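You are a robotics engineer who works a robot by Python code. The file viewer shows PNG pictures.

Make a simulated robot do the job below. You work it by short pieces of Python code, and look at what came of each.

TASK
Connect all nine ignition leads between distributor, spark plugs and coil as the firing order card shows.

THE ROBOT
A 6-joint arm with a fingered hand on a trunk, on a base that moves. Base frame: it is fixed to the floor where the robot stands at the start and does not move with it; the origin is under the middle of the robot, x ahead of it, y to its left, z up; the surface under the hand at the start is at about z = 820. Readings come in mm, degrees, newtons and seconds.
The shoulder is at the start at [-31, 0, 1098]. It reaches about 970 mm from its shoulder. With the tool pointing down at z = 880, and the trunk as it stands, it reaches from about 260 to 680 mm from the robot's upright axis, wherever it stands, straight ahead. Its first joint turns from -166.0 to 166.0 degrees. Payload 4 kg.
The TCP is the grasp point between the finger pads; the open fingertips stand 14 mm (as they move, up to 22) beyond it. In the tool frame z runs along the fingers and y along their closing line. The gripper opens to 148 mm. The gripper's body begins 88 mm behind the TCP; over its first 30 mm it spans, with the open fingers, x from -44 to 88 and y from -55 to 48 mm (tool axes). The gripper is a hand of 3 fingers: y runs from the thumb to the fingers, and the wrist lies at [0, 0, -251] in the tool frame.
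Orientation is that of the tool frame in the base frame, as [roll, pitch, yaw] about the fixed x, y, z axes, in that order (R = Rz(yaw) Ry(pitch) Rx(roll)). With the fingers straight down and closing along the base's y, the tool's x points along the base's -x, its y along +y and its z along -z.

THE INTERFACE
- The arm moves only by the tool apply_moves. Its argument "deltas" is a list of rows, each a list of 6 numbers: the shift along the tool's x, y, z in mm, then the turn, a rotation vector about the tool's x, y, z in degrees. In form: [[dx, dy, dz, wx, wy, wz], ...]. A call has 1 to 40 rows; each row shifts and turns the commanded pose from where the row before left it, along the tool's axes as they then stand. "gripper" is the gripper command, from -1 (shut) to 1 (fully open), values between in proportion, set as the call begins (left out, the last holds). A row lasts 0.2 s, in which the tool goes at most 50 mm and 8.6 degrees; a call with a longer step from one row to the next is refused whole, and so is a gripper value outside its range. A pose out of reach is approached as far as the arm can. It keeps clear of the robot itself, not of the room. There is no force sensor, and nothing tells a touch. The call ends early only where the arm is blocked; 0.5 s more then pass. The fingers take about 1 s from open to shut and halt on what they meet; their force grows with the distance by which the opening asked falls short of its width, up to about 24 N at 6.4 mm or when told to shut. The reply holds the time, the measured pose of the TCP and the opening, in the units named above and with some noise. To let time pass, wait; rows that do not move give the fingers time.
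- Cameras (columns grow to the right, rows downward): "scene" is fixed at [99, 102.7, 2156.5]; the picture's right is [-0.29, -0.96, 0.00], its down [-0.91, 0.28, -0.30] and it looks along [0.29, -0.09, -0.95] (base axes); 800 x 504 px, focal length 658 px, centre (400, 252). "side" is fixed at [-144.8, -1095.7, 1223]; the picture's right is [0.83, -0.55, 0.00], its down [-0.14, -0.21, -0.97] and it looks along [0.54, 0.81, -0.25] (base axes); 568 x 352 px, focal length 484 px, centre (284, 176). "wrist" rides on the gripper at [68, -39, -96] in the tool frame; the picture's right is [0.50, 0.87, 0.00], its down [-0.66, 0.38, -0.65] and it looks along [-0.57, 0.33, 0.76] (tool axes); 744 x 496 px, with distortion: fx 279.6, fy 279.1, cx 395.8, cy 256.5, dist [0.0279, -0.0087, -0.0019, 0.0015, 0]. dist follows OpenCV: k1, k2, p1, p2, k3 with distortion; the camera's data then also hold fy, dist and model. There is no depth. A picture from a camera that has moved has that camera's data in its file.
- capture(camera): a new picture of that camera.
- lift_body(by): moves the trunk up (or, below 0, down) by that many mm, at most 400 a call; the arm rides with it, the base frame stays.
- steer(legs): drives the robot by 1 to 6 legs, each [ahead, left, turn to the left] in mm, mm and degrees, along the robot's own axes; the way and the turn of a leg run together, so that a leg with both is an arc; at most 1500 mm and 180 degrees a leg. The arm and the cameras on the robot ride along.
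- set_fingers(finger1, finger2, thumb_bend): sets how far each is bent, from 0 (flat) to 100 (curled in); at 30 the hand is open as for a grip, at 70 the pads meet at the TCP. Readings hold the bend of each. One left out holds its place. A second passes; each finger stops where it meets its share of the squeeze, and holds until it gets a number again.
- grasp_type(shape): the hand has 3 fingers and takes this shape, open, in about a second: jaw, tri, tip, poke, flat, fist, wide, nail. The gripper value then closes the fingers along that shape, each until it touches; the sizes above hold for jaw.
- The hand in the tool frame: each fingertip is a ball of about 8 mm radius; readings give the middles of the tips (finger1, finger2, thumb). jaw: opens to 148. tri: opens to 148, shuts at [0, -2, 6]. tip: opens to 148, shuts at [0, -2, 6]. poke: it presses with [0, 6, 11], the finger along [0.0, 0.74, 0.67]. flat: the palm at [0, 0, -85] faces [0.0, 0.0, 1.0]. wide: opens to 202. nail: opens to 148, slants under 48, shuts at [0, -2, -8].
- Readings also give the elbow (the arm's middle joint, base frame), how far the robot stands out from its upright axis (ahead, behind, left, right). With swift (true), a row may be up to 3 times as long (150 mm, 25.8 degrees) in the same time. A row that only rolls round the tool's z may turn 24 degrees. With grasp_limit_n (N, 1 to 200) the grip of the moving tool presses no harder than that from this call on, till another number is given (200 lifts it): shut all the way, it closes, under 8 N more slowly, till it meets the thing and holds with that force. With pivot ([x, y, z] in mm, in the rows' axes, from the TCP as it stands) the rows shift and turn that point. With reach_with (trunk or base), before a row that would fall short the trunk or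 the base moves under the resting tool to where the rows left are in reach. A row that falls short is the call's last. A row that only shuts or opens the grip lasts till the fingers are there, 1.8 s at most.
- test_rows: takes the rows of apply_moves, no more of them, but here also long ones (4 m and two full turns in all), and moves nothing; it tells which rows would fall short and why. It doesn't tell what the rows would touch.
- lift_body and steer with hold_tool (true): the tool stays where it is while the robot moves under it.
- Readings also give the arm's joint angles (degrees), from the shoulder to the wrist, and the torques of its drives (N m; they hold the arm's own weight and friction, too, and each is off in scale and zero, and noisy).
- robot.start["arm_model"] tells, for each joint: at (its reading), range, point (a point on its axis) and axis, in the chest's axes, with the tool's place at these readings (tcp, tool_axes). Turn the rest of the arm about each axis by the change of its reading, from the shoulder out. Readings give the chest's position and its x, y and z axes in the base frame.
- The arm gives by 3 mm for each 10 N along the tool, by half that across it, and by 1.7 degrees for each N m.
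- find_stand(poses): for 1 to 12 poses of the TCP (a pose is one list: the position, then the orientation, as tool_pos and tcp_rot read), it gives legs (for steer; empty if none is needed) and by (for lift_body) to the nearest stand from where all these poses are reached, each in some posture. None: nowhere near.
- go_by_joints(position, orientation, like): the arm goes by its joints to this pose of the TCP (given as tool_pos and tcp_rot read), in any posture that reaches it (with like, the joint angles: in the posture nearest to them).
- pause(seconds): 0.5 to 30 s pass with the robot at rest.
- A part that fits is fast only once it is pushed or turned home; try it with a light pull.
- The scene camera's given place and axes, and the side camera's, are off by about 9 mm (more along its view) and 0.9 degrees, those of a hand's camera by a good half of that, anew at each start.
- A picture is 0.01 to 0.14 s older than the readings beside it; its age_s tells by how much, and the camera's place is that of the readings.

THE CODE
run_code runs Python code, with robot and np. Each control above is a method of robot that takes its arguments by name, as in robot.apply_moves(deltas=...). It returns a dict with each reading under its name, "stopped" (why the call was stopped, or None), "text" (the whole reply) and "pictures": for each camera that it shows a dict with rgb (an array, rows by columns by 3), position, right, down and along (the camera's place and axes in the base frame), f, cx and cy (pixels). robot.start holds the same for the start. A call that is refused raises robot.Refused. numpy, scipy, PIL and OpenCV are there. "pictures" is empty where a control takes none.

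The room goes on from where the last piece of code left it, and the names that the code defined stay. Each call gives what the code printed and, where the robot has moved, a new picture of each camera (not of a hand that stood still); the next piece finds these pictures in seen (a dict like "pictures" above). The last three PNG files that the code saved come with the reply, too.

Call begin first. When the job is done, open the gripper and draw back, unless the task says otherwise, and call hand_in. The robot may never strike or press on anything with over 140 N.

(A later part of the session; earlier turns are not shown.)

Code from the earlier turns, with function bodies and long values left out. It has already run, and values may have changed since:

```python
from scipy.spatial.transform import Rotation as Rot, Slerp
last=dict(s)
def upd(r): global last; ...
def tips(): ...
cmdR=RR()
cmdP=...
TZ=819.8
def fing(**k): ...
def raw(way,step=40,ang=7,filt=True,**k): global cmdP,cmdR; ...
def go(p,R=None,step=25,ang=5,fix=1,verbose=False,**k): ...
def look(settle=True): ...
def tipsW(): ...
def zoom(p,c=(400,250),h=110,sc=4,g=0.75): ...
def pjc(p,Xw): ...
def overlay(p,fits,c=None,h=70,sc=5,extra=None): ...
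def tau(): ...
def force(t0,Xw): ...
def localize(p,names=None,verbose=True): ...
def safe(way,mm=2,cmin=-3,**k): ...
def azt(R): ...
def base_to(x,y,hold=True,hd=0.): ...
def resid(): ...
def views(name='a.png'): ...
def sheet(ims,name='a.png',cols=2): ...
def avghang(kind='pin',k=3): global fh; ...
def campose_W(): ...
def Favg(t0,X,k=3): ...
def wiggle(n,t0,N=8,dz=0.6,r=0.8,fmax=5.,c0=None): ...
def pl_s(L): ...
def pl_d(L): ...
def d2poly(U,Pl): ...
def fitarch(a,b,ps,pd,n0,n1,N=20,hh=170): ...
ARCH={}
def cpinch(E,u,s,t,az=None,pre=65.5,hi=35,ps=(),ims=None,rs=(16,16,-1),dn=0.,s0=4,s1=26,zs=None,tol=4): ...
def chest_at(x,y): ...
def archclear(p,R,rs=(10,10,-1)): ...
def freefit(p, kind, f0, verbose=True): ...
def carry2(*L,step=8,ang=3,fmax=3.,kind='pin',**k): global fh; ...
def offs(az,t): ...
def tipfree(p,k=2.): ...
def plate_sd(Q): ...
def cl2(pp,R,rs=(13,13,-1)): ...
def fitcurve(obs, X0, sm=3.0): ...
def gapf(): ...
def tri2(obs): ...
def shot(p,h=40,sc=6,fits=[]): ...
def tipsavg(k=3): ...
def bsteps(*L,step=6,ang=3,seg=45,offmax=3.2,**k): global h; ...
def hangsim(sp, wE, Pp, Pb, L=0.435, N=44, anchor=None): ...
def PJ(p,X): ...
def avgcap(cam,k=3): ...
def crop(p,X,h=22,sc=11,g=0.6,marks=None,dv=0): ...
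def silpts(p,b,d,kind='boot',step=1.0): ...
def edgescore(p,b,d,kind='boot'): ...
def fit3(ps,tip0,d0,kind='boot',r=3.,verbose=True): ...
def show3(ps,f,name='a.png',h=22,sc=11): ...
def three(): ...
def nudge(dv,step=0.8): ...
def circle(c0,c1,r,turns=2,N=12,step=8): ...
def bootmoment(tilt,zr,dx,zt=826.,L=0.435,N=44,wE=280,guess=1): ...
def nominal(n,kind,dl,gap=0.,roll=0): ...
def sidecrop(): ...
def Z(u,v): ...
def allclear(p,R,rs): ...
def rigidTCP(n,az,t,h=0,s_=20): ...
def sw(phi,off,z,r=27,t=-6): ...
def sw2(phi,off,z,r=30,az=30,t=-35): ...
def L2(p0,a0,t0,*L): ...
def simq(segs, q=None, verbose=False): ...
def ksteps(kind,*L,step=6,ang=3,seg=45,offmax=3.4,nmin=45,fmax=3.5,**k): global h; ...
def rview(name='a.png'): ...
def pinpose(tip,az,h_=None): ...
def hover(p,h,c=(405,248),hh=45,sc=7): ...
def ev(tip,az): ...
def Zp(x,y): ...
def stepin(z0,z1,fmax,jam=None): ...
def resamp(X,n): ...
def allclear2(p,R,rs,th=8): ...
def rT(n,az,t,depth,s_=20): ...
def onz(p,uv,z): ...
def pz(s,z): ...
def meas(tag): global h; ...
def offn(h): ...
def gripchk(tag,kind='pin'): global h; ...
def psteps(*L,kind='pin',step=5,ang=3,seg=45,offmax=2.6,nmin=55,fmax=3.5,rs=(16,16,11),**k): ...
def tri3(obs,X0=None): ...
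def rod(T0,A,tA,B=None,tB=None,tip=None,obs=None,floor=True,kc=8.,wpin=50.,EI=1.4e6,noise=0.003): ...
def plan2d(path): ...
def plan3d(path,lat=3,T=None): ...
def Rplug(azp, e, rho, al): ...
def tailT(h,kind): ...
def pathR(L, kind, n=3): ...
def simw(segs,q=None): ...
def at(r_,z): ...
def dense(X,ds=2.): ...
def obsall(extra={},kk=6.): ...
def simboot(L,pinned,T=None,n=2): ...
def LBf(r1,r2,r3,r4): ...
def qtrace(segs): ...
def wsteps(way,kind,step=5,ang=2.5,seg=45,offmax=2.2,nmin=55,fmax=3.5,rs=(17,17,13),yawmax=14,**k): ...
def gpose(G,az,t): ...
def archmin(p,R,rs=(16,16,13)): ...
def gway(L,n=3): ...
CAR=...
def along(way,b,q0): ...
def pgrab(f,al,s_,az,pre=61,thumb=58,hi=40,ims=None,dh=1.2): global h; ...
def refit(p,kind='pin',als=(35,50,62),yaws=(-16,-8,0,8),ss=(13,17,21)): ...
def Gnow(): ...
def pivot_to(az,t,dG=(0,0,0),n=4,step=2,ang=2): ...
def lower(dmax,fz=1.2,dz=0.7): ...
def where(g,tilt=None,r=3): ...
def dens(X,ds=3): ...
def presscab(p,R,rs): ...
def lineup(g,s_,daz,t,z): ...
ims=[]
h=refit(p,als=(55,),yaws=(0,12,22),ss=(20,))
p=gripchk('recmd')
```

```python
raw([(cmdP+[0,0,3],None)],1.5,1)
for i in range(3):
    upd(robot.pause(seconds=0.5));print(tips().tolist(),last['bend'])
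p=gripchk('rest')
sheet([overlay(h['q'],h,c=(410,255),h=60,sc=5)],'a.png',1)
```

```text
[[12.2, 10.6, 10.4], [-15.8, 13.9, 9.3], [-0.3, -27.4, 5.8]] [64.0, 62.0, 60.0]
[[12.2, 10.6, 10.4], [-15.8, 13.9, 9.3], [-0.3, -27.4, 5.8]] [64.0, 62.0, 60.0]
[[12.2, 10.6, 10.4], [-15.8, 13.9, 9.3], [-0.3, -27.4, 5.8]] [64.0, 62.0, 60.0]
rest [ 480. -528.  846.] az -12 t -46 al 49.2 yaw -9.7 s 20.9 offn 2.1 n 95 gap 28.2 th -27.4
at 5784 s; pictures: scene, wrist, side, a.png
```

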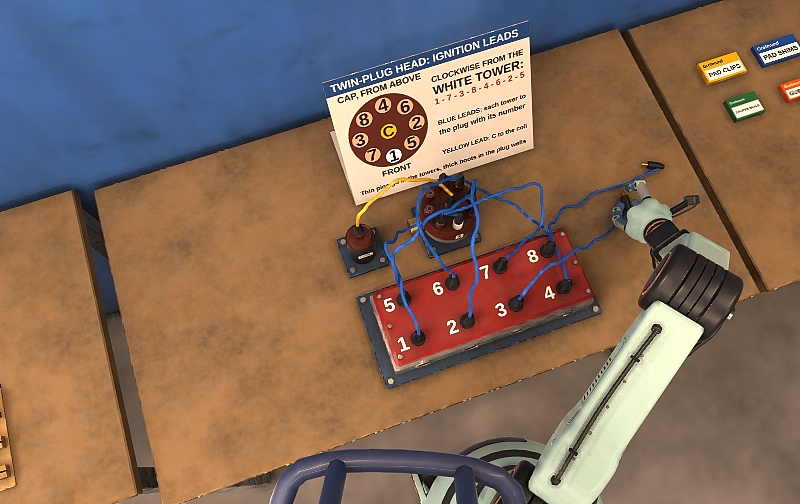

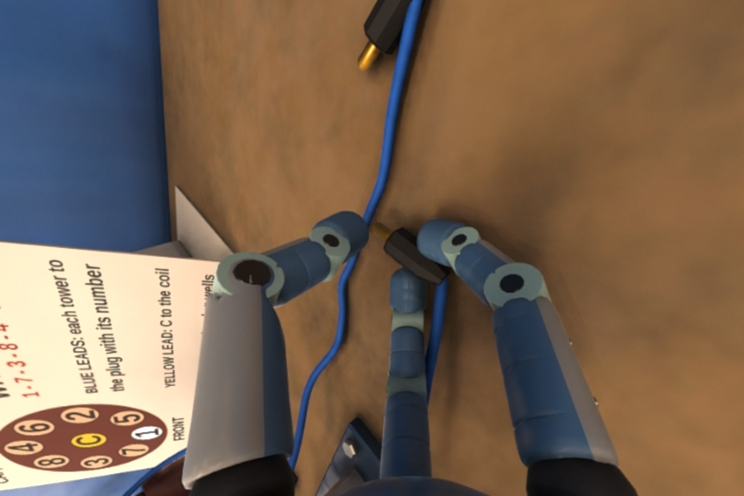

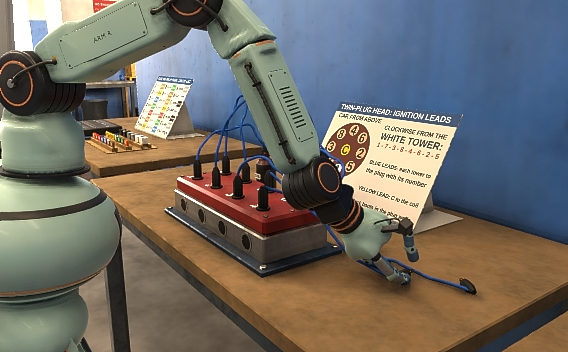

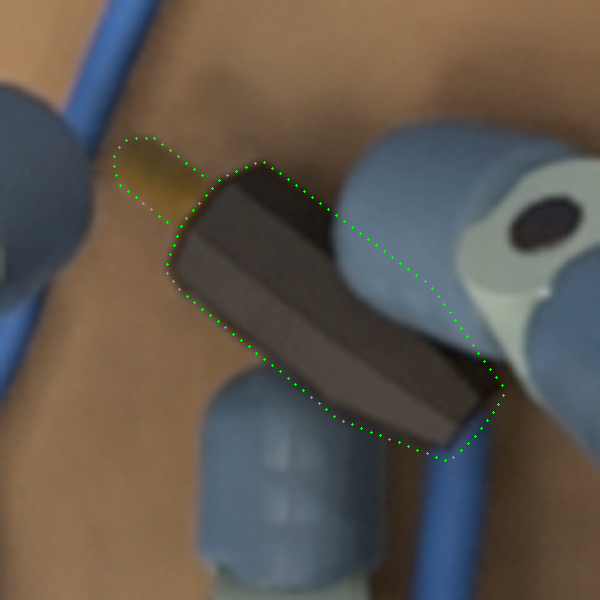

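```python
raw([(cmdP+[0,0,1.5],None)],1.5,1)
fing(finger1=70,finger2=70,thumb_bend=65)
p=look();h=refit(p,als=(52,),yaws=(-10,0,10),ss=(20,));p=gripchk('recmd');print(tips(),tipsW()[:2,2]-TZ)
sheet([overlay(h['q'],h,c=(410,255),h=60,sc=5)],'a.png',1)
```

```text
bend [66.0, 64.0, 65.0] tips [[11.9, 5.4, 7.8], [-15.4, 6.2, 8.0], [0.2, -17.8, 6.0]]
recmd [ 481. -529.  847.] az -12 t -46 al 57.2 yaw -3.7 s 21.2 offn 3.9 n 72 gap 27.3 th -17.8
[[ 11.9   5.4   7.8]
 [-15.4   6.2   8. ]
 [  0.2 -17.8   6. ]] [17.93 17.19]
at 5788 s; pictures: scene, wrist, side, a.png
```

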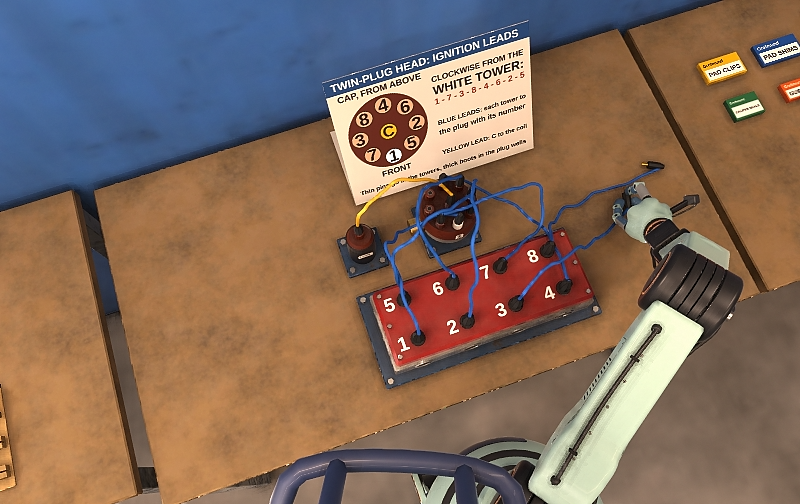

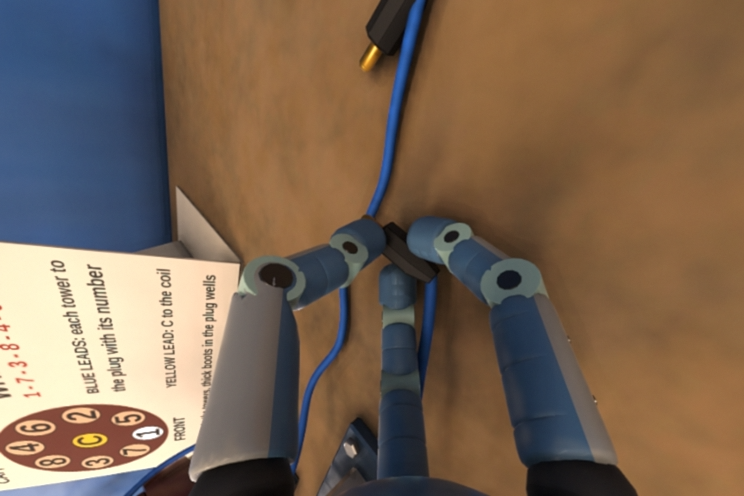

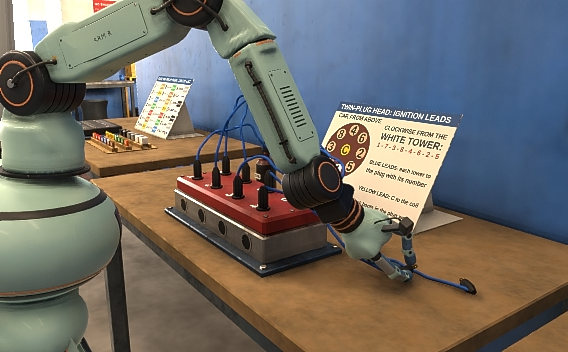

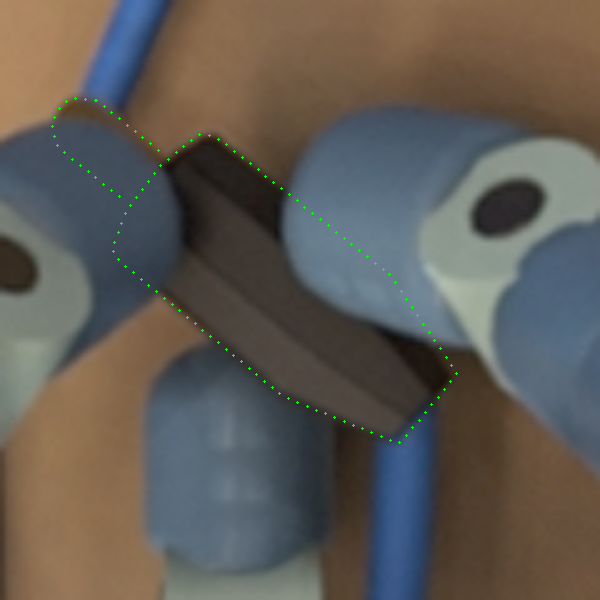

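```python
raw([(cmdP-[0,0,3],None)],1.5,1,filt=False)
p0_=cmdP.copy();t0=tau();log=[]
for z in np.arange(0.6,7.1,0.6):
    raw([(p0_-[0,0,z],None)],2,1,filt=False);F=force(t0,Gnow());log.append('%.1f:%.1f'%(Gnow()[2]-TZ,F[2]))
    if F[2]>3.5: break
print(log);p=gripchk('pressed');print(tips())
raw([(cmdP+[0,0,8],None)],2,1);p=gripchk('lifted');print(tips())
sheet([overlay(h['q'],h,c=(410,255),h=60,sc=5)],'a.png',1)
```

```text
['14.0:0.0', '13.4:-0.2', '12.8:0.1', '12.2:-0.3', '11.6:-0.9', '11.0:0.2', '10.4:1.0', '9.6:2.1', '9.0:2.2', '9.1:3.0', '8.5:3.1']
pressed [ 481. -529.  837.] az -12 t -46 al 53.8 yaw -3.5 s 19.5 offn 0.1 n 61 gap 28.4 th -17.8
[[ 13.7   3.7   7.9]
 [-14.6   4.9   9.3]
 [  0.2 -17.8   6. ]]
lifted [ 481. -529.  846.] az -12 t -46 al 57.1 yaw -3.5 s 20.3 offn 1.4 n 67 gap 27.6 th -17.8
[[ 13.    5.1   7.9]
 [-14.5   6.8   9.4]
 [  0.2 -17.8   6. ]]
at 5794 s; pictures: scene, wrist, side, a.png
```

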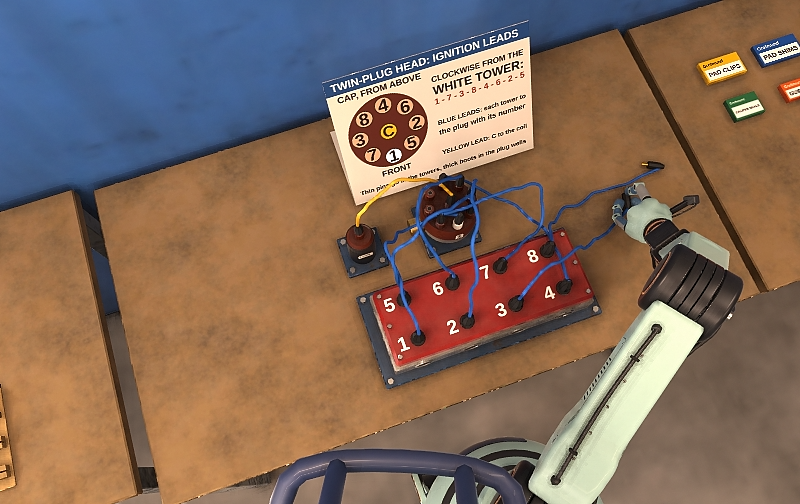

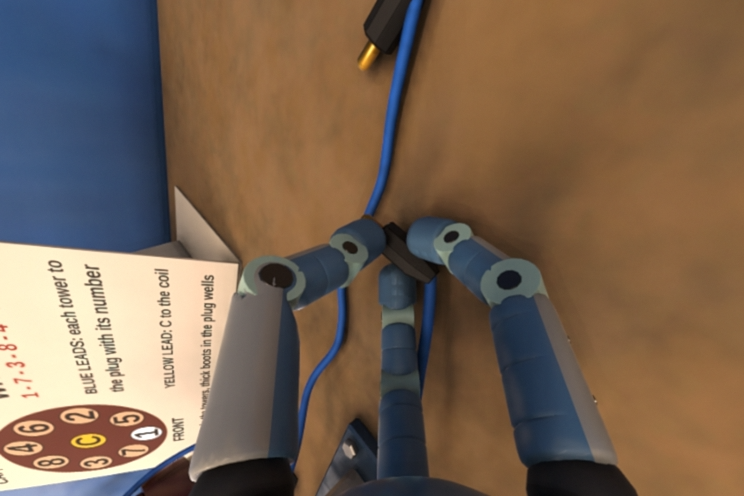

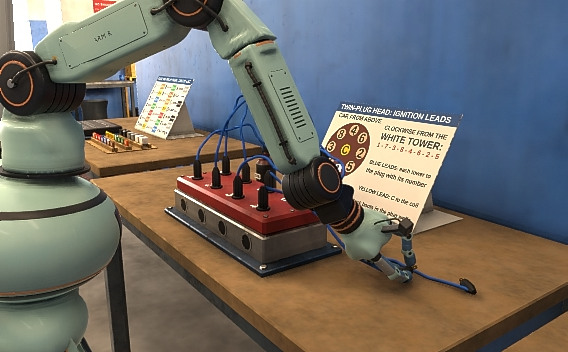

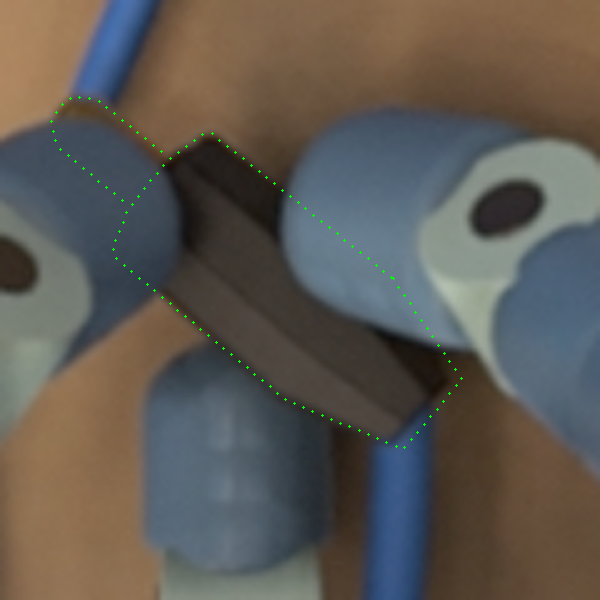

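```python
del ARCH['3']
L1=[(Gnow(),-12,-46),((470,-512,930),-10,-38),((495,-430,1050),3,-18),((560,-360,1090),28,6),((595,-300,1095),45,22),((610,-220,1090),66,40),((616,-160,1080),72,48)]
L2_=[((616,-160,1080),72,48),((616,-112,1060),70,52),((606,-86,1025),68,55),((588,-76,1002),66,56),((568,-80,995),65,57),((550,-94,992),64,57),((550,-94,975),64,57)]
w1=gway(L1);w2=gway(L2_)
print(last['robot x, y, heading'])
print(simw([((-14,-57),w1),((-12,130),w2)]))
print(simw([((-12,-100),w1),((-12,130),w2)]))
for w in (w1+w2)[::2]+[w2[-1]]: print(w[0].round(0),np.round(azt(w[1])),archmin(w[0],w[1],(16,16,17)),allclear2(w[0],w[1],(16,16,17)))
```

```text
[-14.3, -56.9, -0.1]
[(9, 26, [-7, 61, 0, 39, -43, 99, 117]), (18, 3, [2, 63, 0, 59, -50, 88, 132])]
[(13, 31, [-11, 62, 0, 36, -43, 102, 119]), (15, 3, [2, 63, 0, 59, -50, 88, 132])]
[ 477. -523.  877.] [349. -43.] (142, '4', 'f2') 
[ 470. -512.  940.] [350. -38.] (139, '4', 'f2') 
[ 489. -457. 1020.] [359. -25.] (121, '7', 'f2') 
[ 521. -406. 1073.] [ 11. -10.] (109, '7', 'f2') 
[ 566. -357. 1098.] [28.  6.] (106, '7', 'f2') 
[ 590. -315. 1100.] [39. 17.] (101, '7', 'f2') 
[ 606. -266. 1098.] [52. 28.] (94, '2', 'f2') 
[ 614. -211. 1093.] [66. 40.] (60, '2', 'f2') 
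[ 618. -170. 1085.] [70. 45.] (49, '2', 'f2') 
[ 619. -134. 1074.] [71. 49.] (43, '6', 'f2') 
[ 620. -102. 1061.] [70. 52.] (19, 'Y', 'f2') 
[ 613.  -85. 1037.] [69. 54.] (10, 'Y', 'f2') 
[ 604.  -73. 1017.] [67. 55.] (25, 'Y', 'f2') 
[ 592.  -66. 1002.] [66. 56.] (26, 'Y', 'f2') 
[579. -69. 997.] [65. 57.] (16, 'Y', 'f2') 
[566. -75. 994.] [65. 57.] (8, 'Y', 'f2') 
[555. -85. 992.] [64. 57.] (4, 'Y', 'f2') Y:4f2
[555. -85. 980.] [64. 57.] (11, 'Y', 'f2') 
[555. -85. 975.] [64. 57.] (15, 'Y', 'f2')
at 5794 s; pictures: none, as the robot has not moved
```

```python
ok=wsteps(w1[:6],'pin',step=5,ang=2,seg=60,offmax=4.0,nmin=45,rs=(16,16,17));print(ok)
sheet([overlay(h['q'],h,c=(410,255),h=60,sc=5)],'a.png',1)
```

```text
{'q': [41.0, 35.0, 0.0, 83.0, 20.0, 48.0, 124.0], 'margin': 48.0, 'err': 0.0, 'jump': 13.6, 'clear': [(39.6, 'table', 'finger'), (101.1, 'head', 'finger'), (130.1, 'plug w8', 'finger')]}
res 0.7 [ 478. -523.  877.] az -11 t -43 al 51.0 yaw -5.4 s 21.5 offn 0.2 n 78 gap 27.6 th -17.8
res 0.8 [ 473. -518.  909.] az -11 t -41 al 54.8 yaw -3.1 s 20.7 offn 0.2 n 86 gap 27.6 th -17.8
res 0.9 [ 470. -511.  941.] az -10 t -38 al 55.8 yaw -2.7 s 20.9 offn 0.3 n 87 gap 27.6 th -17.8
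res 0.6 [ 479. -485.  980.] az -6 t -31 al 55.1 yaw -3.2 s 20.9 offn 0.2 n 83 gap 27.6 th -17.8
res 0.7 [ 488. -457. 1021.] az -1 t -25 al 56.8 yaw -3.4 s 20.3 offn 0.9 n 83 gap 27.6 th -17.8
res 0.4 [ 497. -430. 1059.] az 3 t -18 al 55.2 yaw -3.2 s 20.8 offn 0.2 n 81 gap 27.6 th -17.8
True
at 5807 s; pictures: scene, wrist, side, a.png
```

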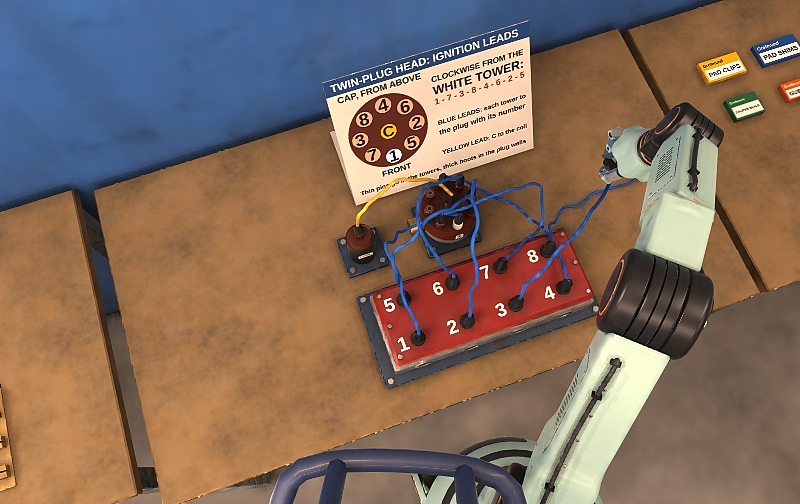

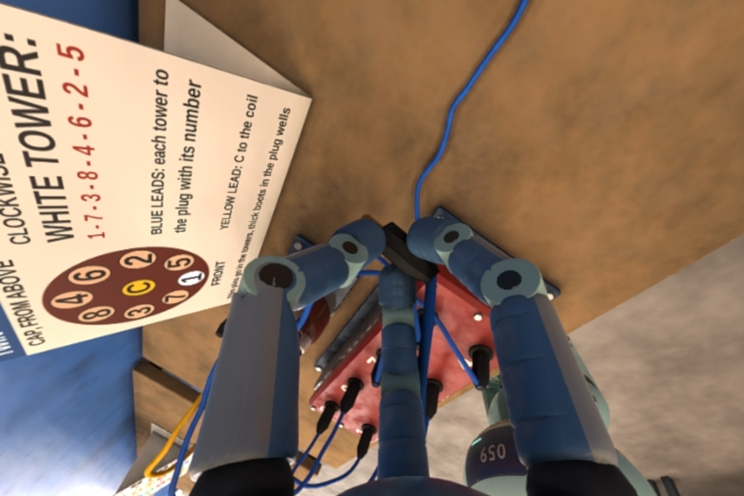

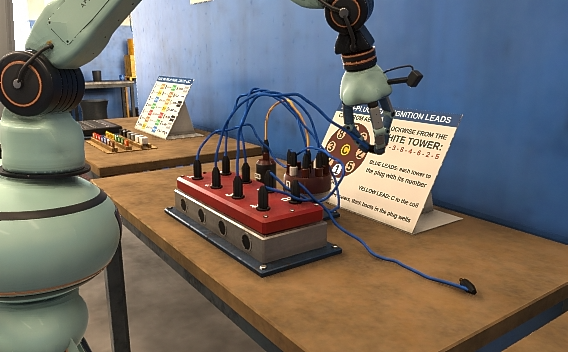

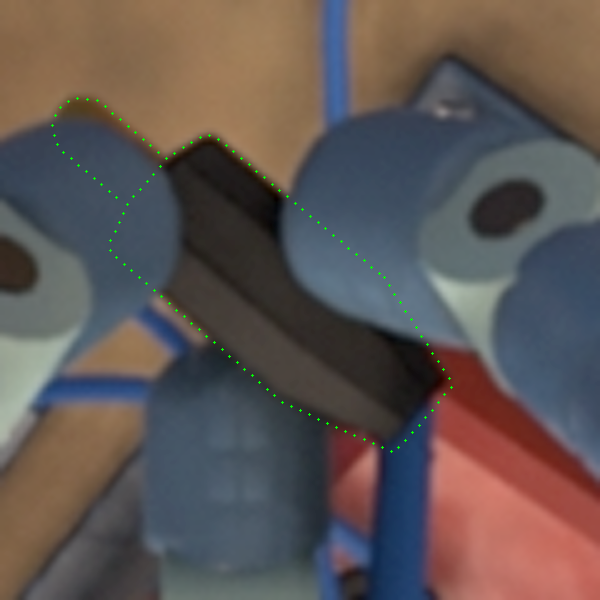

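```python
ok=wsteps(w1[6:12],'pin',step=5,ang=2,seg=60,offmax=3.2,nmin=45,rs=(16,16,17));print(ok)
a,b=rview('b.png')
sheet([overlay(h['q'],h,c=(410,255),h=60,sc=5)],'a.png',1)
```

```text
{'q': [14.0, 66.0, 0.0, 14.0, -19.0, 107.0, 117.0], 'margin': 8.3, 'err': 0.0, 'jump': 15.6, 'clear': [(111.5, 'card', 'cam'), (134.0, 'plug T6', 'finger'), (134.1, 'plug T2', 'finger')]}
res 0.5 [ 522. -406. 1073.] az 11 t -10 al 51.8 yaw -2.8 s 20.9 offn 0.5 n 62 gap 27.6 th -17.8
res 0.4 [ 543. -381. 1086.] az 20 t -2 al 48.6 yaw -5.6 s 22.3 offn 1.8 n 73 gap 27.6 th -17.8
res 0.2 [ 568. -356. 1097.] az 28 t 6 al 55.6 yaw -1.7 s 21.1 offn 2.0 n 91 gap 27.6 th -17.8
res 0.4 [ 578. -337. 1099.] az 34 t 11 al 55.2 yaw -1.5 s 21.1 offn 1.6 n 87 gap 27.6 th -17.8
res 0.2 [ 589. -315. 1101.] az 39 t 17 al 56.6 yaw -1.4 s 21.3 offn 2.3 n 92 gap 27.6 th -17.8
res 0.2 [ 600. -292. 1100.] az 45 t 22 al 56.6 yaw -1.1 s 21.1 offn 2.4 n 91 gap 27.6 th -17.8
True
at 5819 s; pictures: scene, wrist, side, b.png, a.png
```

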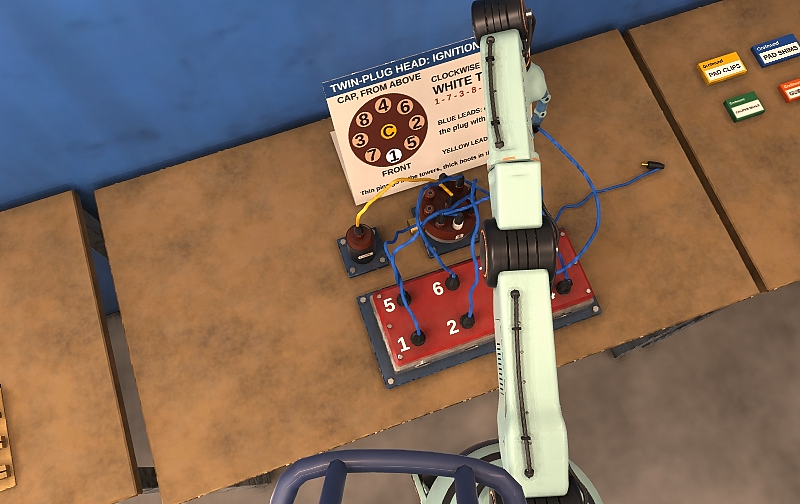

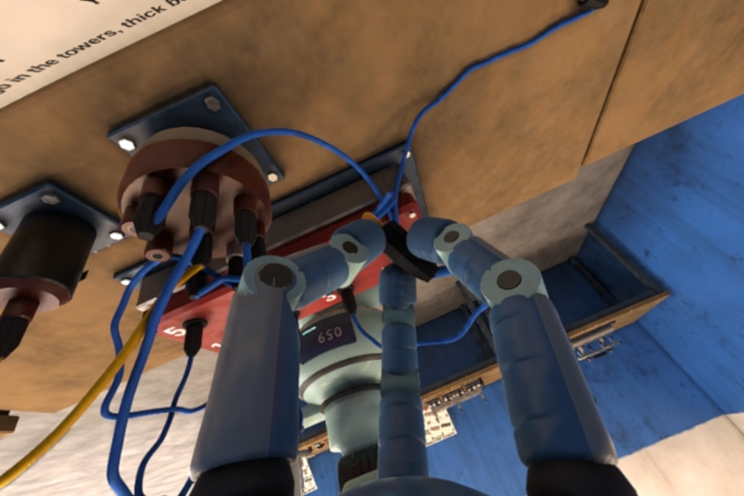

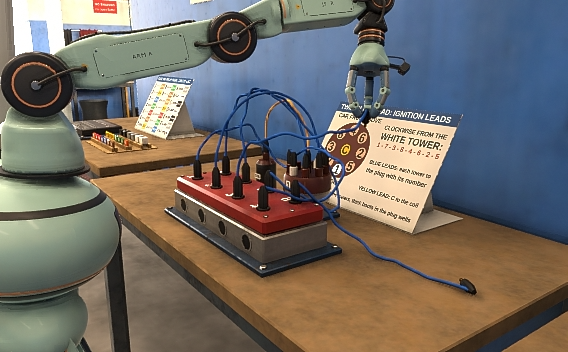

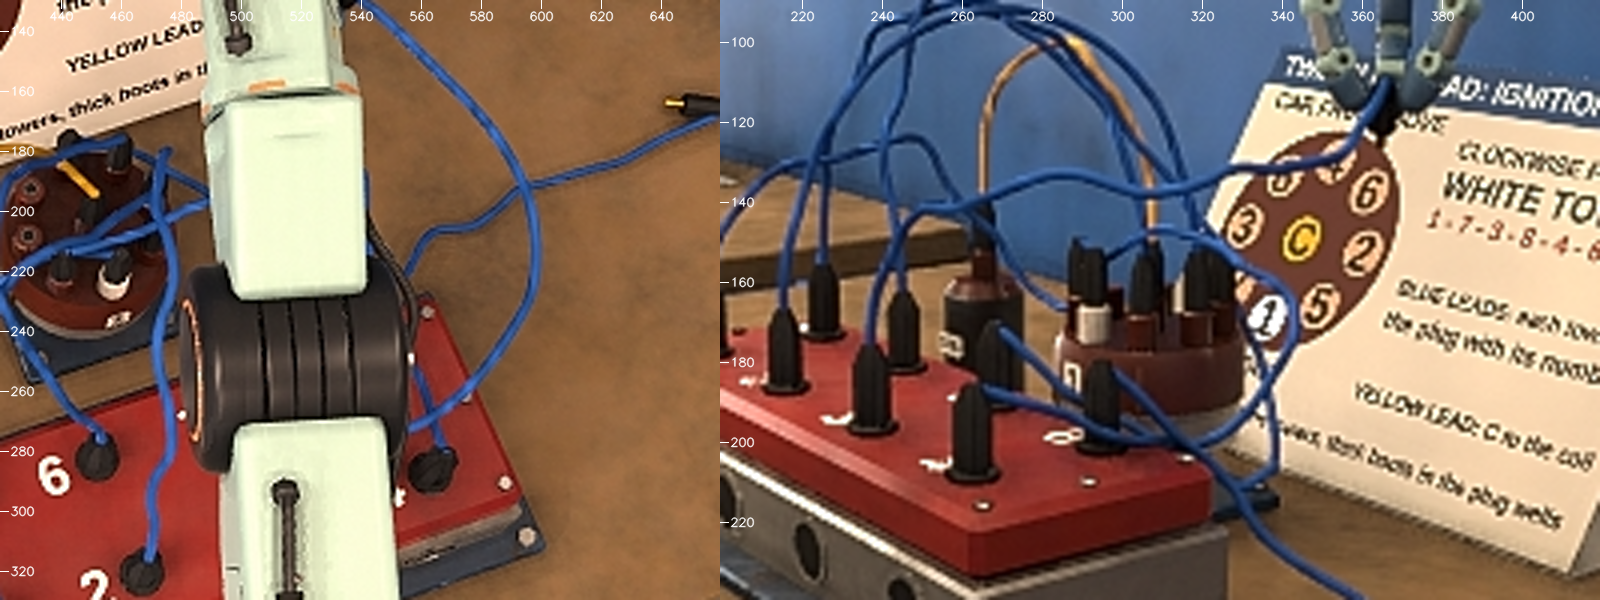

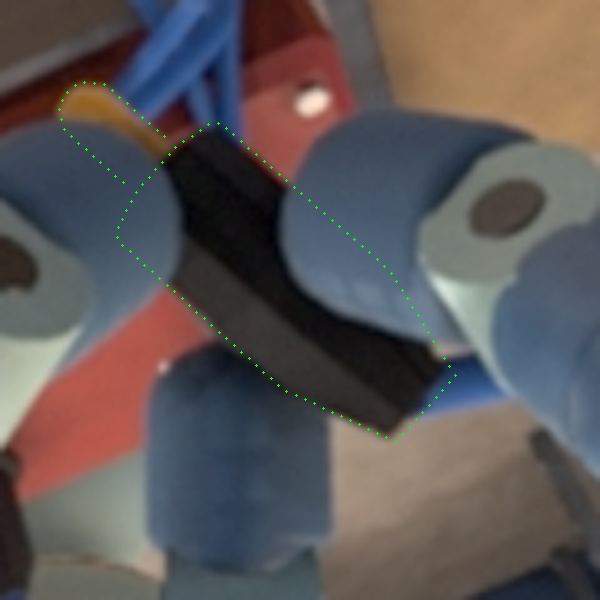

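```python
def tipuv(h): return pjc(h['q'],np.array([h['tip'],h['b'],h['b']-h['d']*36])).round(2).tolist()
p1=gripchk('a');print(tipuv(h));upd(robot.pause(seconds=2));p2=gripchk('b');print(tipuv(h))
d_=np.abs(zoom(p1,(410,255),60,5).astype(int)-zoom(p2,(410,255),60,5)).clip(0,40)*6
sheet([overlay(h['q'],h,c=(410,255),h=60,sc=5),d_.astype(np.uint8)],'a.png',2)
```

```text
a [ 600. -292. 1100.] az 45 t 22 al 56.4 yaw -1.2 s 21.3 offn 2.4 n 91 gap 27.6 th -17.8
[[364.05, 213.88], [383.31, 230.94], [434.44, 276.13]]
b [ 600. -292. 1100.] az 45 t 22 al 56.8 yaw -1.0 s 21.1 offn 2.4 n 92 gap 27.6 th -17.8
[[363.97, 213.83], [383.37, 230.99], [434.71, 276.29]]
at 5821 s; pictures: scene, wrist, side, a.png
```

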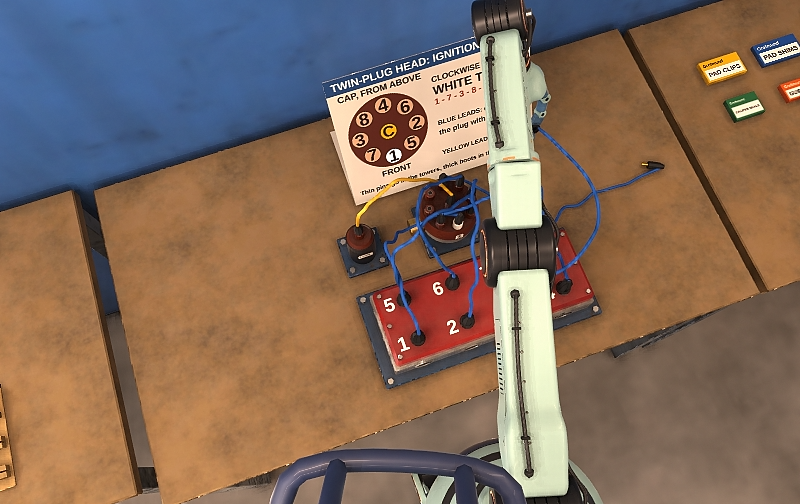

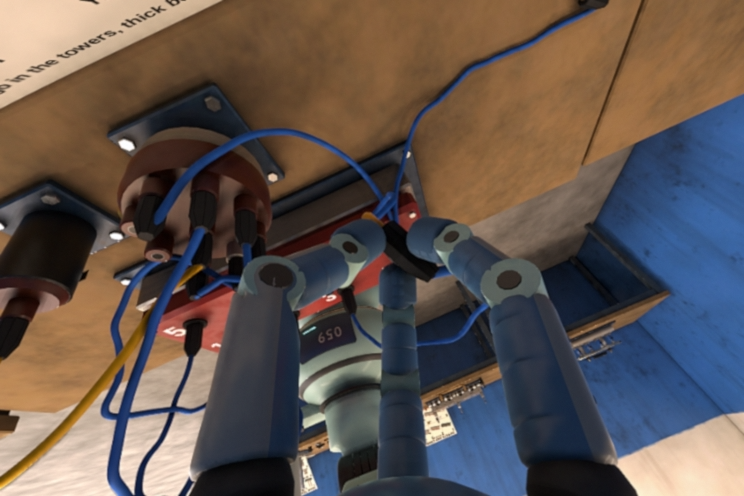

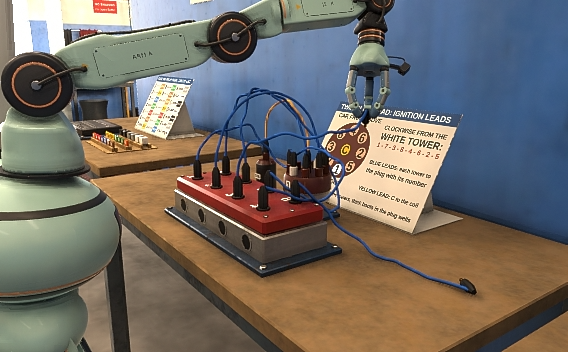

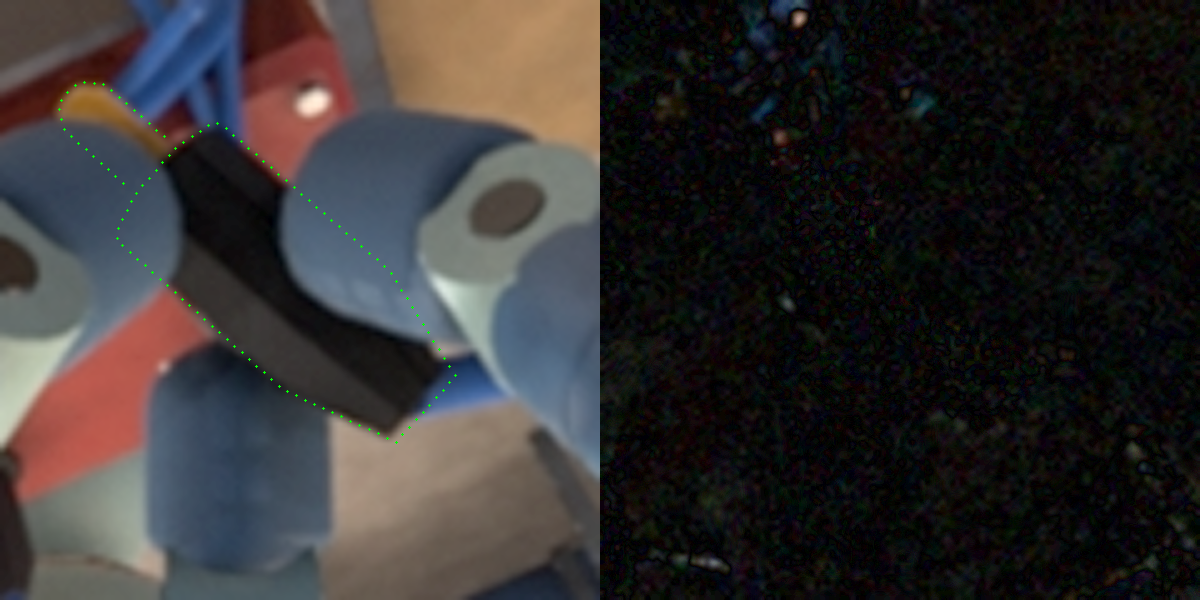

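```python
def wfine(way,offmax=3.1,nmin=45,fmax=3.0,step=4,ang=1.5,seg=20):
    for p1,R1 in way:
        p0,R0=cmdP.copy(),cmdR.copy();w=Rot.from_matrix(R1@R0.T).as_rotvec();N=max(1,int(np.ceil(max(np.linalg.norm(p1-p0)/seg,np.degrees(np.linalg.norm(w))/8))))
        for i in range(1,N+1):
            go(p0+(p1-p0)*i/N,Rot.from_rotvec(w*i/N).as_matrix()@R0,step=step,ang=ang,fix=0);r=resid();gripchk('res %.1f'%r);print('    ',tipuv(h))
            if h['n']<nmin or offn(h)>offmax or r>fmax: print('stop');return False
    return True
print(safe(w1[12:],rs=(16,16,17)))
ok=wfine(w1[12:15]);print(ok)
a,b=rview('b.png')
sheet([overlay(h['q'],h,c=(410,255),h=60,sc=5)],'a.png',1)
```

```text
{'q': [-7.0, 61.0, 0.0, 39.0, -43.0, 99.0, 117.0], 'margin': 11.8, 'err': 0.0, 'jump': 10.4, 'clear': [(56.4, 'card', 'cam'), (59.2, 'plug T4', 'finger'), (66.7, 'plug T6', 'finger')]}
res 0.4 [ 603. -280. 1100.] az 48 t 25 al 54.7 yaw -2.0 s 21.6 offn 2.2 n 82 gap 27.6 th -17.8
     [[364.16, 213.76], [383.08, 230.67], [433.83, 275.92]]
res 0.5 [ 606. -266. 1097.] az 52 t 28 al 54.9 yaw -1.1 s 20.6 offn 1.3 n 65 gap 27.6 th -17.8
     [[364.25, 214.1], [383.34, 231.57], [434.39, 278.18]]
res 0.6 [ 608. -251. 1095.] az 56 t 31 al 56.8 yaw -1.5 s 20.8 offn 2.5 n 71 gap 27.6 th -17.8
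     [[363.65, 213.99], [383.28, 231.1], [435.36, 276.39]]
res 0.6 [ 610. -238. 1096.] az 59 t 34 al 54.4 yaw -1.0 s 20.6 offn 0.0 n 62 gap 27.6 th -17.8
     [[363.21, 214.39], [382.22, 232.04], [433.18, 279.28]]
res 0.7 [ 611. -226. 1094.] az 62 t 37 al 53.4 yaw -2.0 s 21.0 offn 0.2 n 74 gap 27.6 th -17.8
     [[363.31, 214.62], [382.1, 231.89], [432.89, 278.47]]
res 0.6 [ 615. -211. 1093.] az 66 t 40 al 53.8 yaw -3.1 s 20.9 offn 1.7 n 81 gap 27.6 th -17.8
     [[364.28, 215.23], [383.25, 231.96], [434.6, 277.14]]
True
at 5828 s; pictures: scene, wrist, side, b.png, a.png
```

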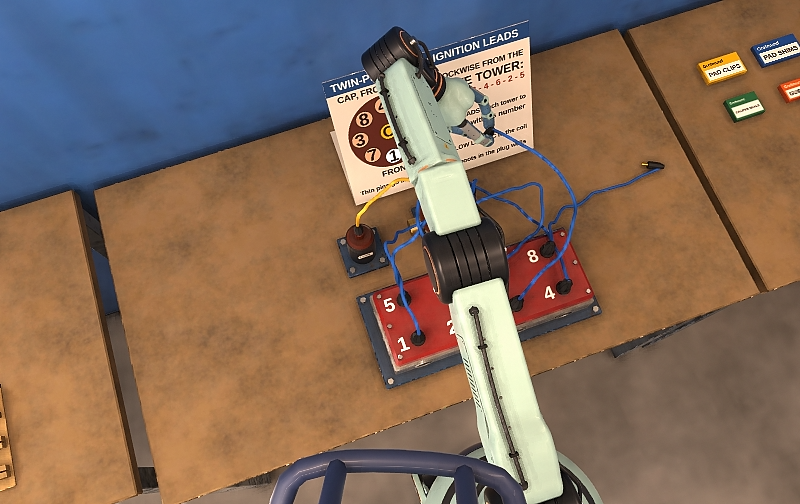

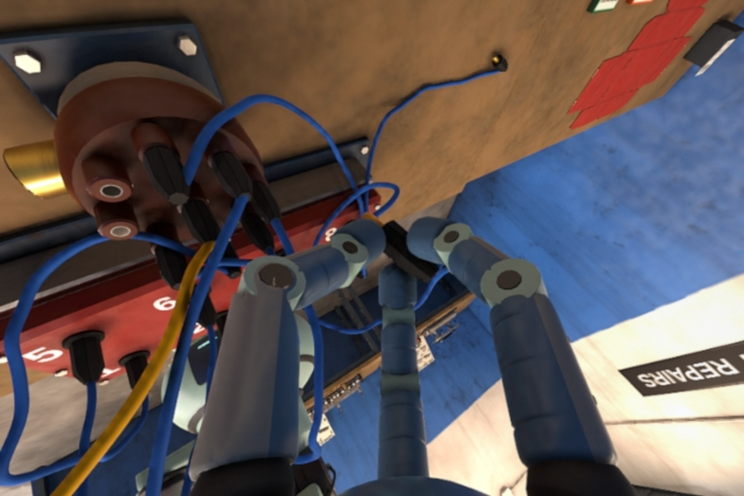

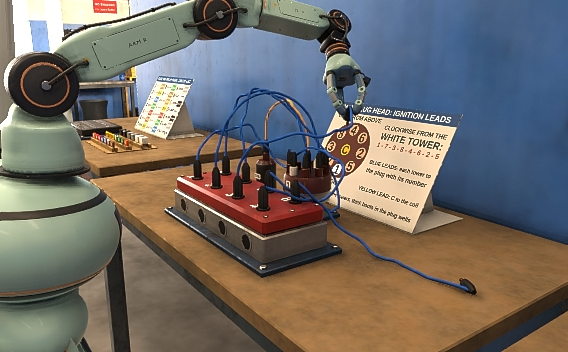

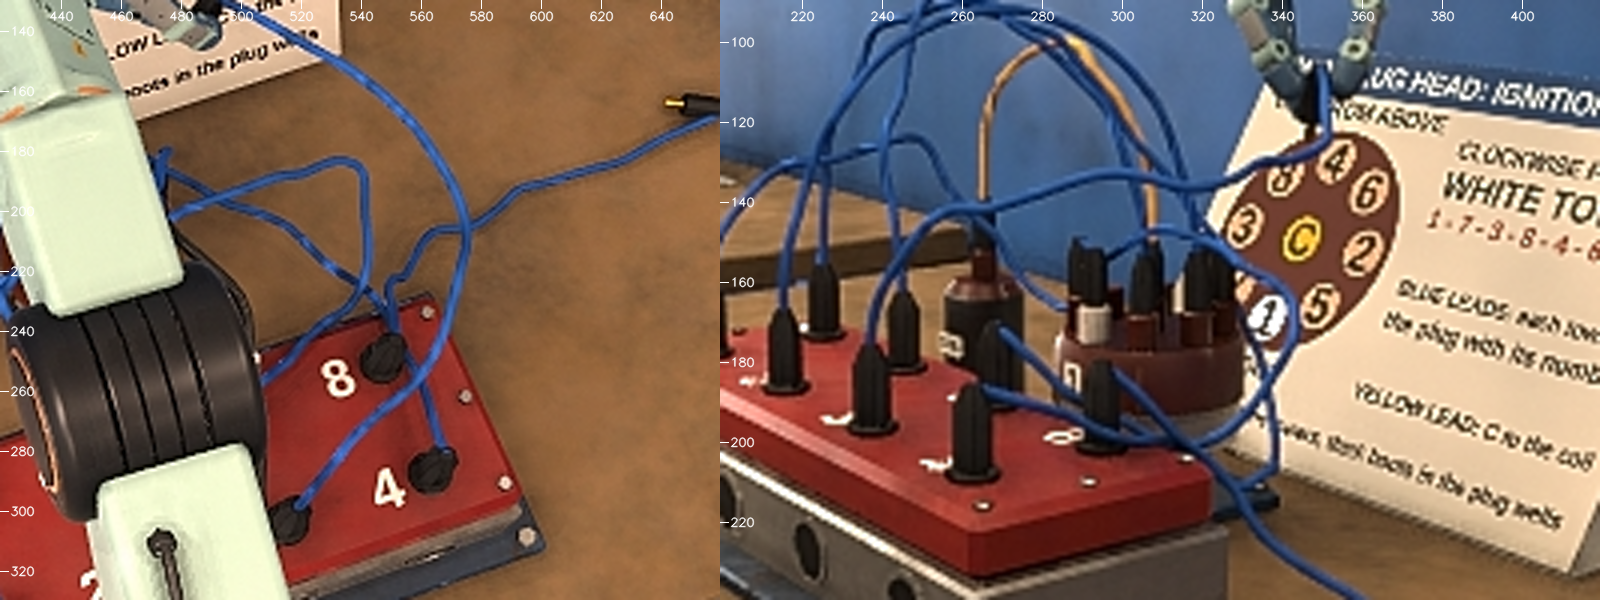

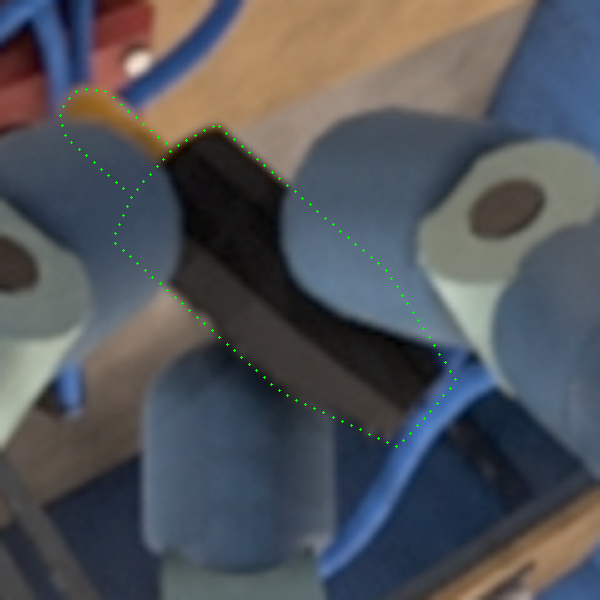

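```python
ok=wfine(w1[15:]);print(ok)
if ok:
    base_to(-13,40);gripchk('base1');print(tipuv(h))
    base_to(-12,130);gripchk('base2');print(tipuv(h))
a,b=views('b.png')
sheet([overlay(h['q'],h,c=(410,255),h=60,sc=5)],'a.png',1)
```

```text
res 0.5 [ 615. -200. 1091.] az 67 t 41 al 54.3 yaw -2.3 s 21.0 offn 0.8 n 76 gap 27.6 th -17.8
     [[363.49, 215.11], [382.52, 232.14], [433.76, 277.9]]
res 0.4 [ 616. -190. 1090.] az 68 t 42 al 55.1 yaw -2.2 s 20.9 offn 1.7 n 77 gap 27.6 th -17.8
     [[363.68, 214.66], [382.94, 231.66], [434.55, 277.14]]
res 0.5 [ 617. -180. 1087.] az 69 t 44 al 54.8 yaw -2.6 s 20.8 offn 1.4 n 73 gap 27.6 th -17.8
     [[363.37, 215.04], [382.64, 231.97], [434.48, 277.4]]
res 0.5 [ 617. -170. 1085.] az 70 t 45 al 57.2 yaw -2.4 s 20.8 offn 2.4 n 75 gap 27.6 th -17.8
     [[362.89, 215.0], [382.79, 231.75], [435.66, 276.13]]
res 0.2 [ 618. -160. 1083.] az 71 t 46 al 55.4 yaw -2.5 s 20.8 offn 1.4 n 81 gap 27.6 th -17.8
     [[363.11, 215.09], [382.55, 232.01], [434.63, 277.24]]
res 0.6 [ 619. -150. 1081.] az 72 t 48 al 56.6 yaw -3.1 s 20.2 offn 2.3 n 68 gap 27.6 th -17.8
     [[362.81, 215.45], [382.87, 232.2], [436.5, 276.86]]
True
base [-12.8, 35.6, 0.0] None []
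base1 [ 619. -151. 1082.] az 72 t 48 al 54.6 yaw -2.4 s 20.5 offn 1.0 n 81 gap 27.6 th -17.8
[[363.31, 215.19], [382.63, 232.29], [434.6, 278.2]]
base [-10.2, 130.1, 0.1] None []
base2 [ 619. -155. 1080.] az 72 t 48 al 54.9 yaw -3.3 s 20.7 offn 1.5 n 75 gap 27.6 th -17.8
[[363.25, 215.76], [382.66, 232.42], [434.97, 277.21]]
at 5839 s; pictures: scene, wrist, side, b.png, a.png
```

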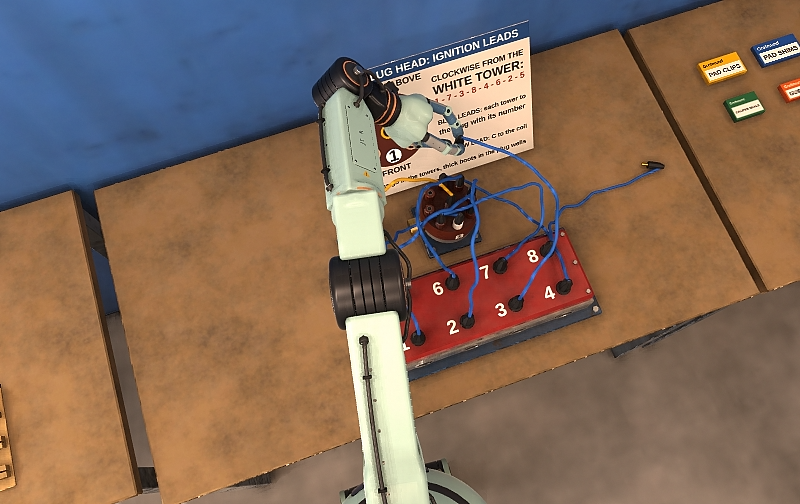

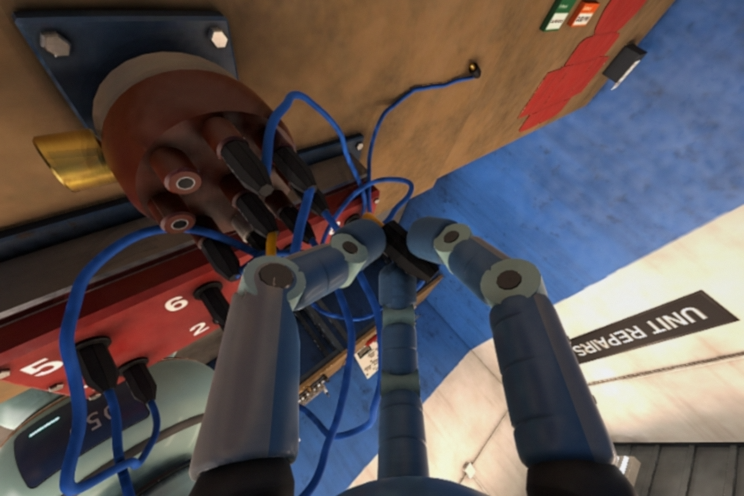

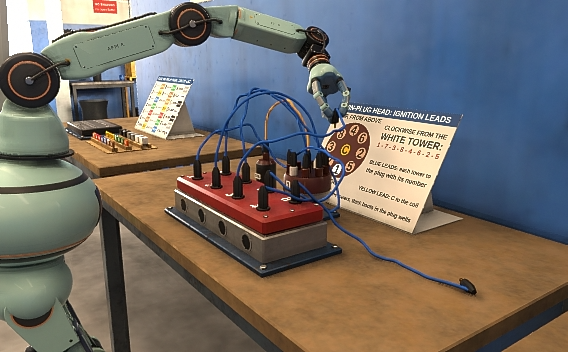

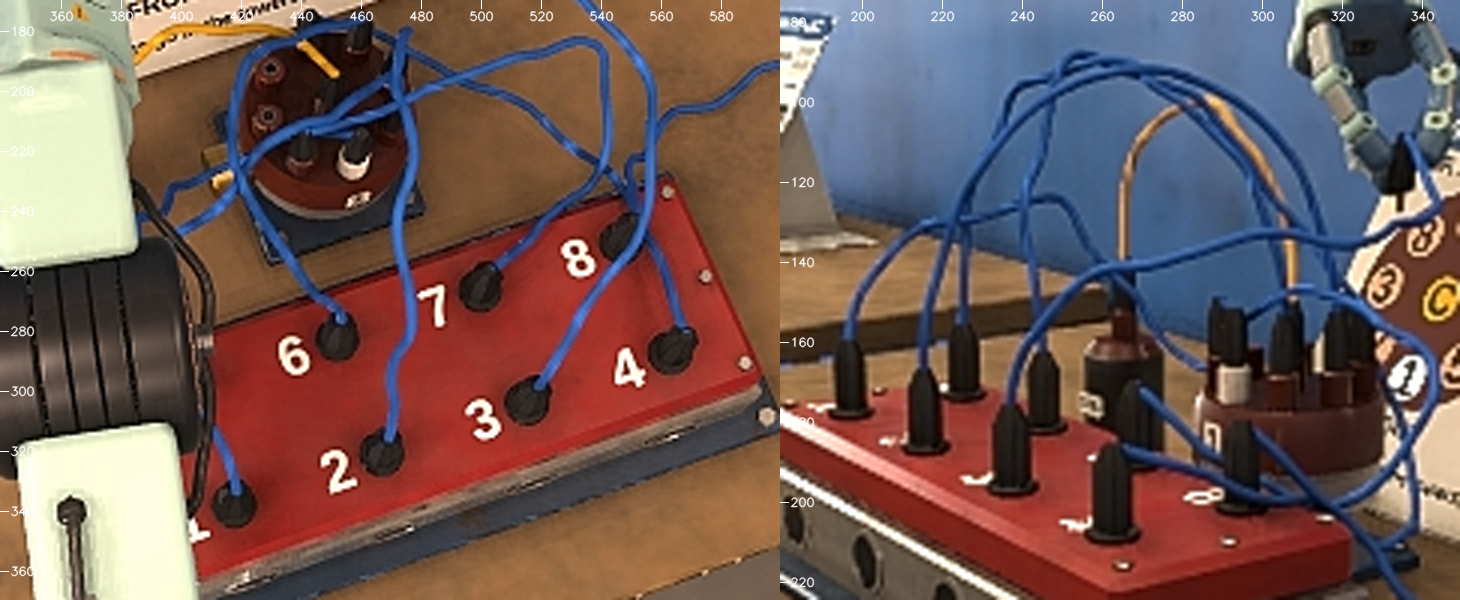

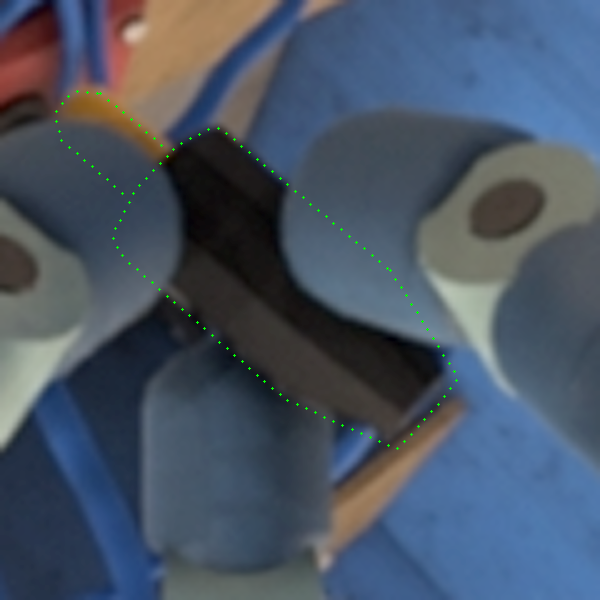

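```python
p=look();dl=localize(p)
L2_=[(Gnow(),72,48),((616,-112,1060),70,52),((606,-86,1028),68,55),((588,-76,1006),66,55),((568,-80,998),65,55),((550,-94,995),64,55)]
w2=gway([(np.array(a,float)-dl*(i>0),b,c) for i,(a,b,c) in enumerate(L2_)],n=2)
print(safe(w2,rs=(16,16,17),skip=('T3','tower T3')))
ok=wfine(w2[:4],seg=25);print(ok)
a,b=views('b.png')
sheet([overlay(h['q'],h,c=(410,255),h=60,sc=5)],'a.png',1)
```

```text
rings [] -> true minus believed [0. 0. 0.]
{'q': [3.0, 60.0, 0.0, 60.0, -49.0, 87.0, 130.0], 'margin': 20.9, 'err': 0.0, 'jump': 4.1, 'clear': [(14.6, 'plug T7', 'finger'), (15.7, 'towers', 'finger'), (22.9, 'card', 'cam')]}
res 0.6 [ 619. -140. 1075.] az 71 t 49 al 53.8 yaw -1.3 s 20.4 offn 0.4 n 77 gap 27.6 th -17.8
     [[363.85, 214.34], [382.8, 231.98], [433.79, 279.38]]
res 0.5 [ 619. -129. 1070.] az 71 t 50 al 54.8 yaw -1.5 s 20.8 offn 1.3 n 84 gap 27.6 th -17.8
     [[364.02, 214.3], [383.12, 231.61], [434.28, 277.87]]
res 0.5 [ 618. -115. 1066.] az 70 t 51 al 55.5 yaw -1.8 s 20.9 offn 1.9 n 82 gap 27.6 th -17.8
     [[363.77, 214.14], [383.1, 231.29], [434.76, 277.01]]
res 0.2 [ 619. -103. 1060.] az 70 t 52 al 54.3 yaw 0.0 s 20.9 offn 2.1 n 69 gap 27.6 th -17.8
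     [[365.74, 212.26], [384.38, 230.13], [434.19, 277.75]]
res 0.5 [ 615.  -89. 1044.] az 69 t 54 al 56.0 yaw -1.5 s 20.8 offn 2.4 n 72 gap 27.6 th -17.8
     [[364.11, 213.95], [383.53, 231.12], [435.27, 276.74]]
res 0.6 [ 610.  -76. 1029.] az 68 t 55 al 55.2 yaw -1.9 s 20.9 offn 2.4 n 69 gap 27.6 th -17.8
     [[364.34, 214.08], [383.56, 231.13], [435.04, 276.69]]
True
at 5847 s; pictures: scene, wrist, side, b.png, a.png
```

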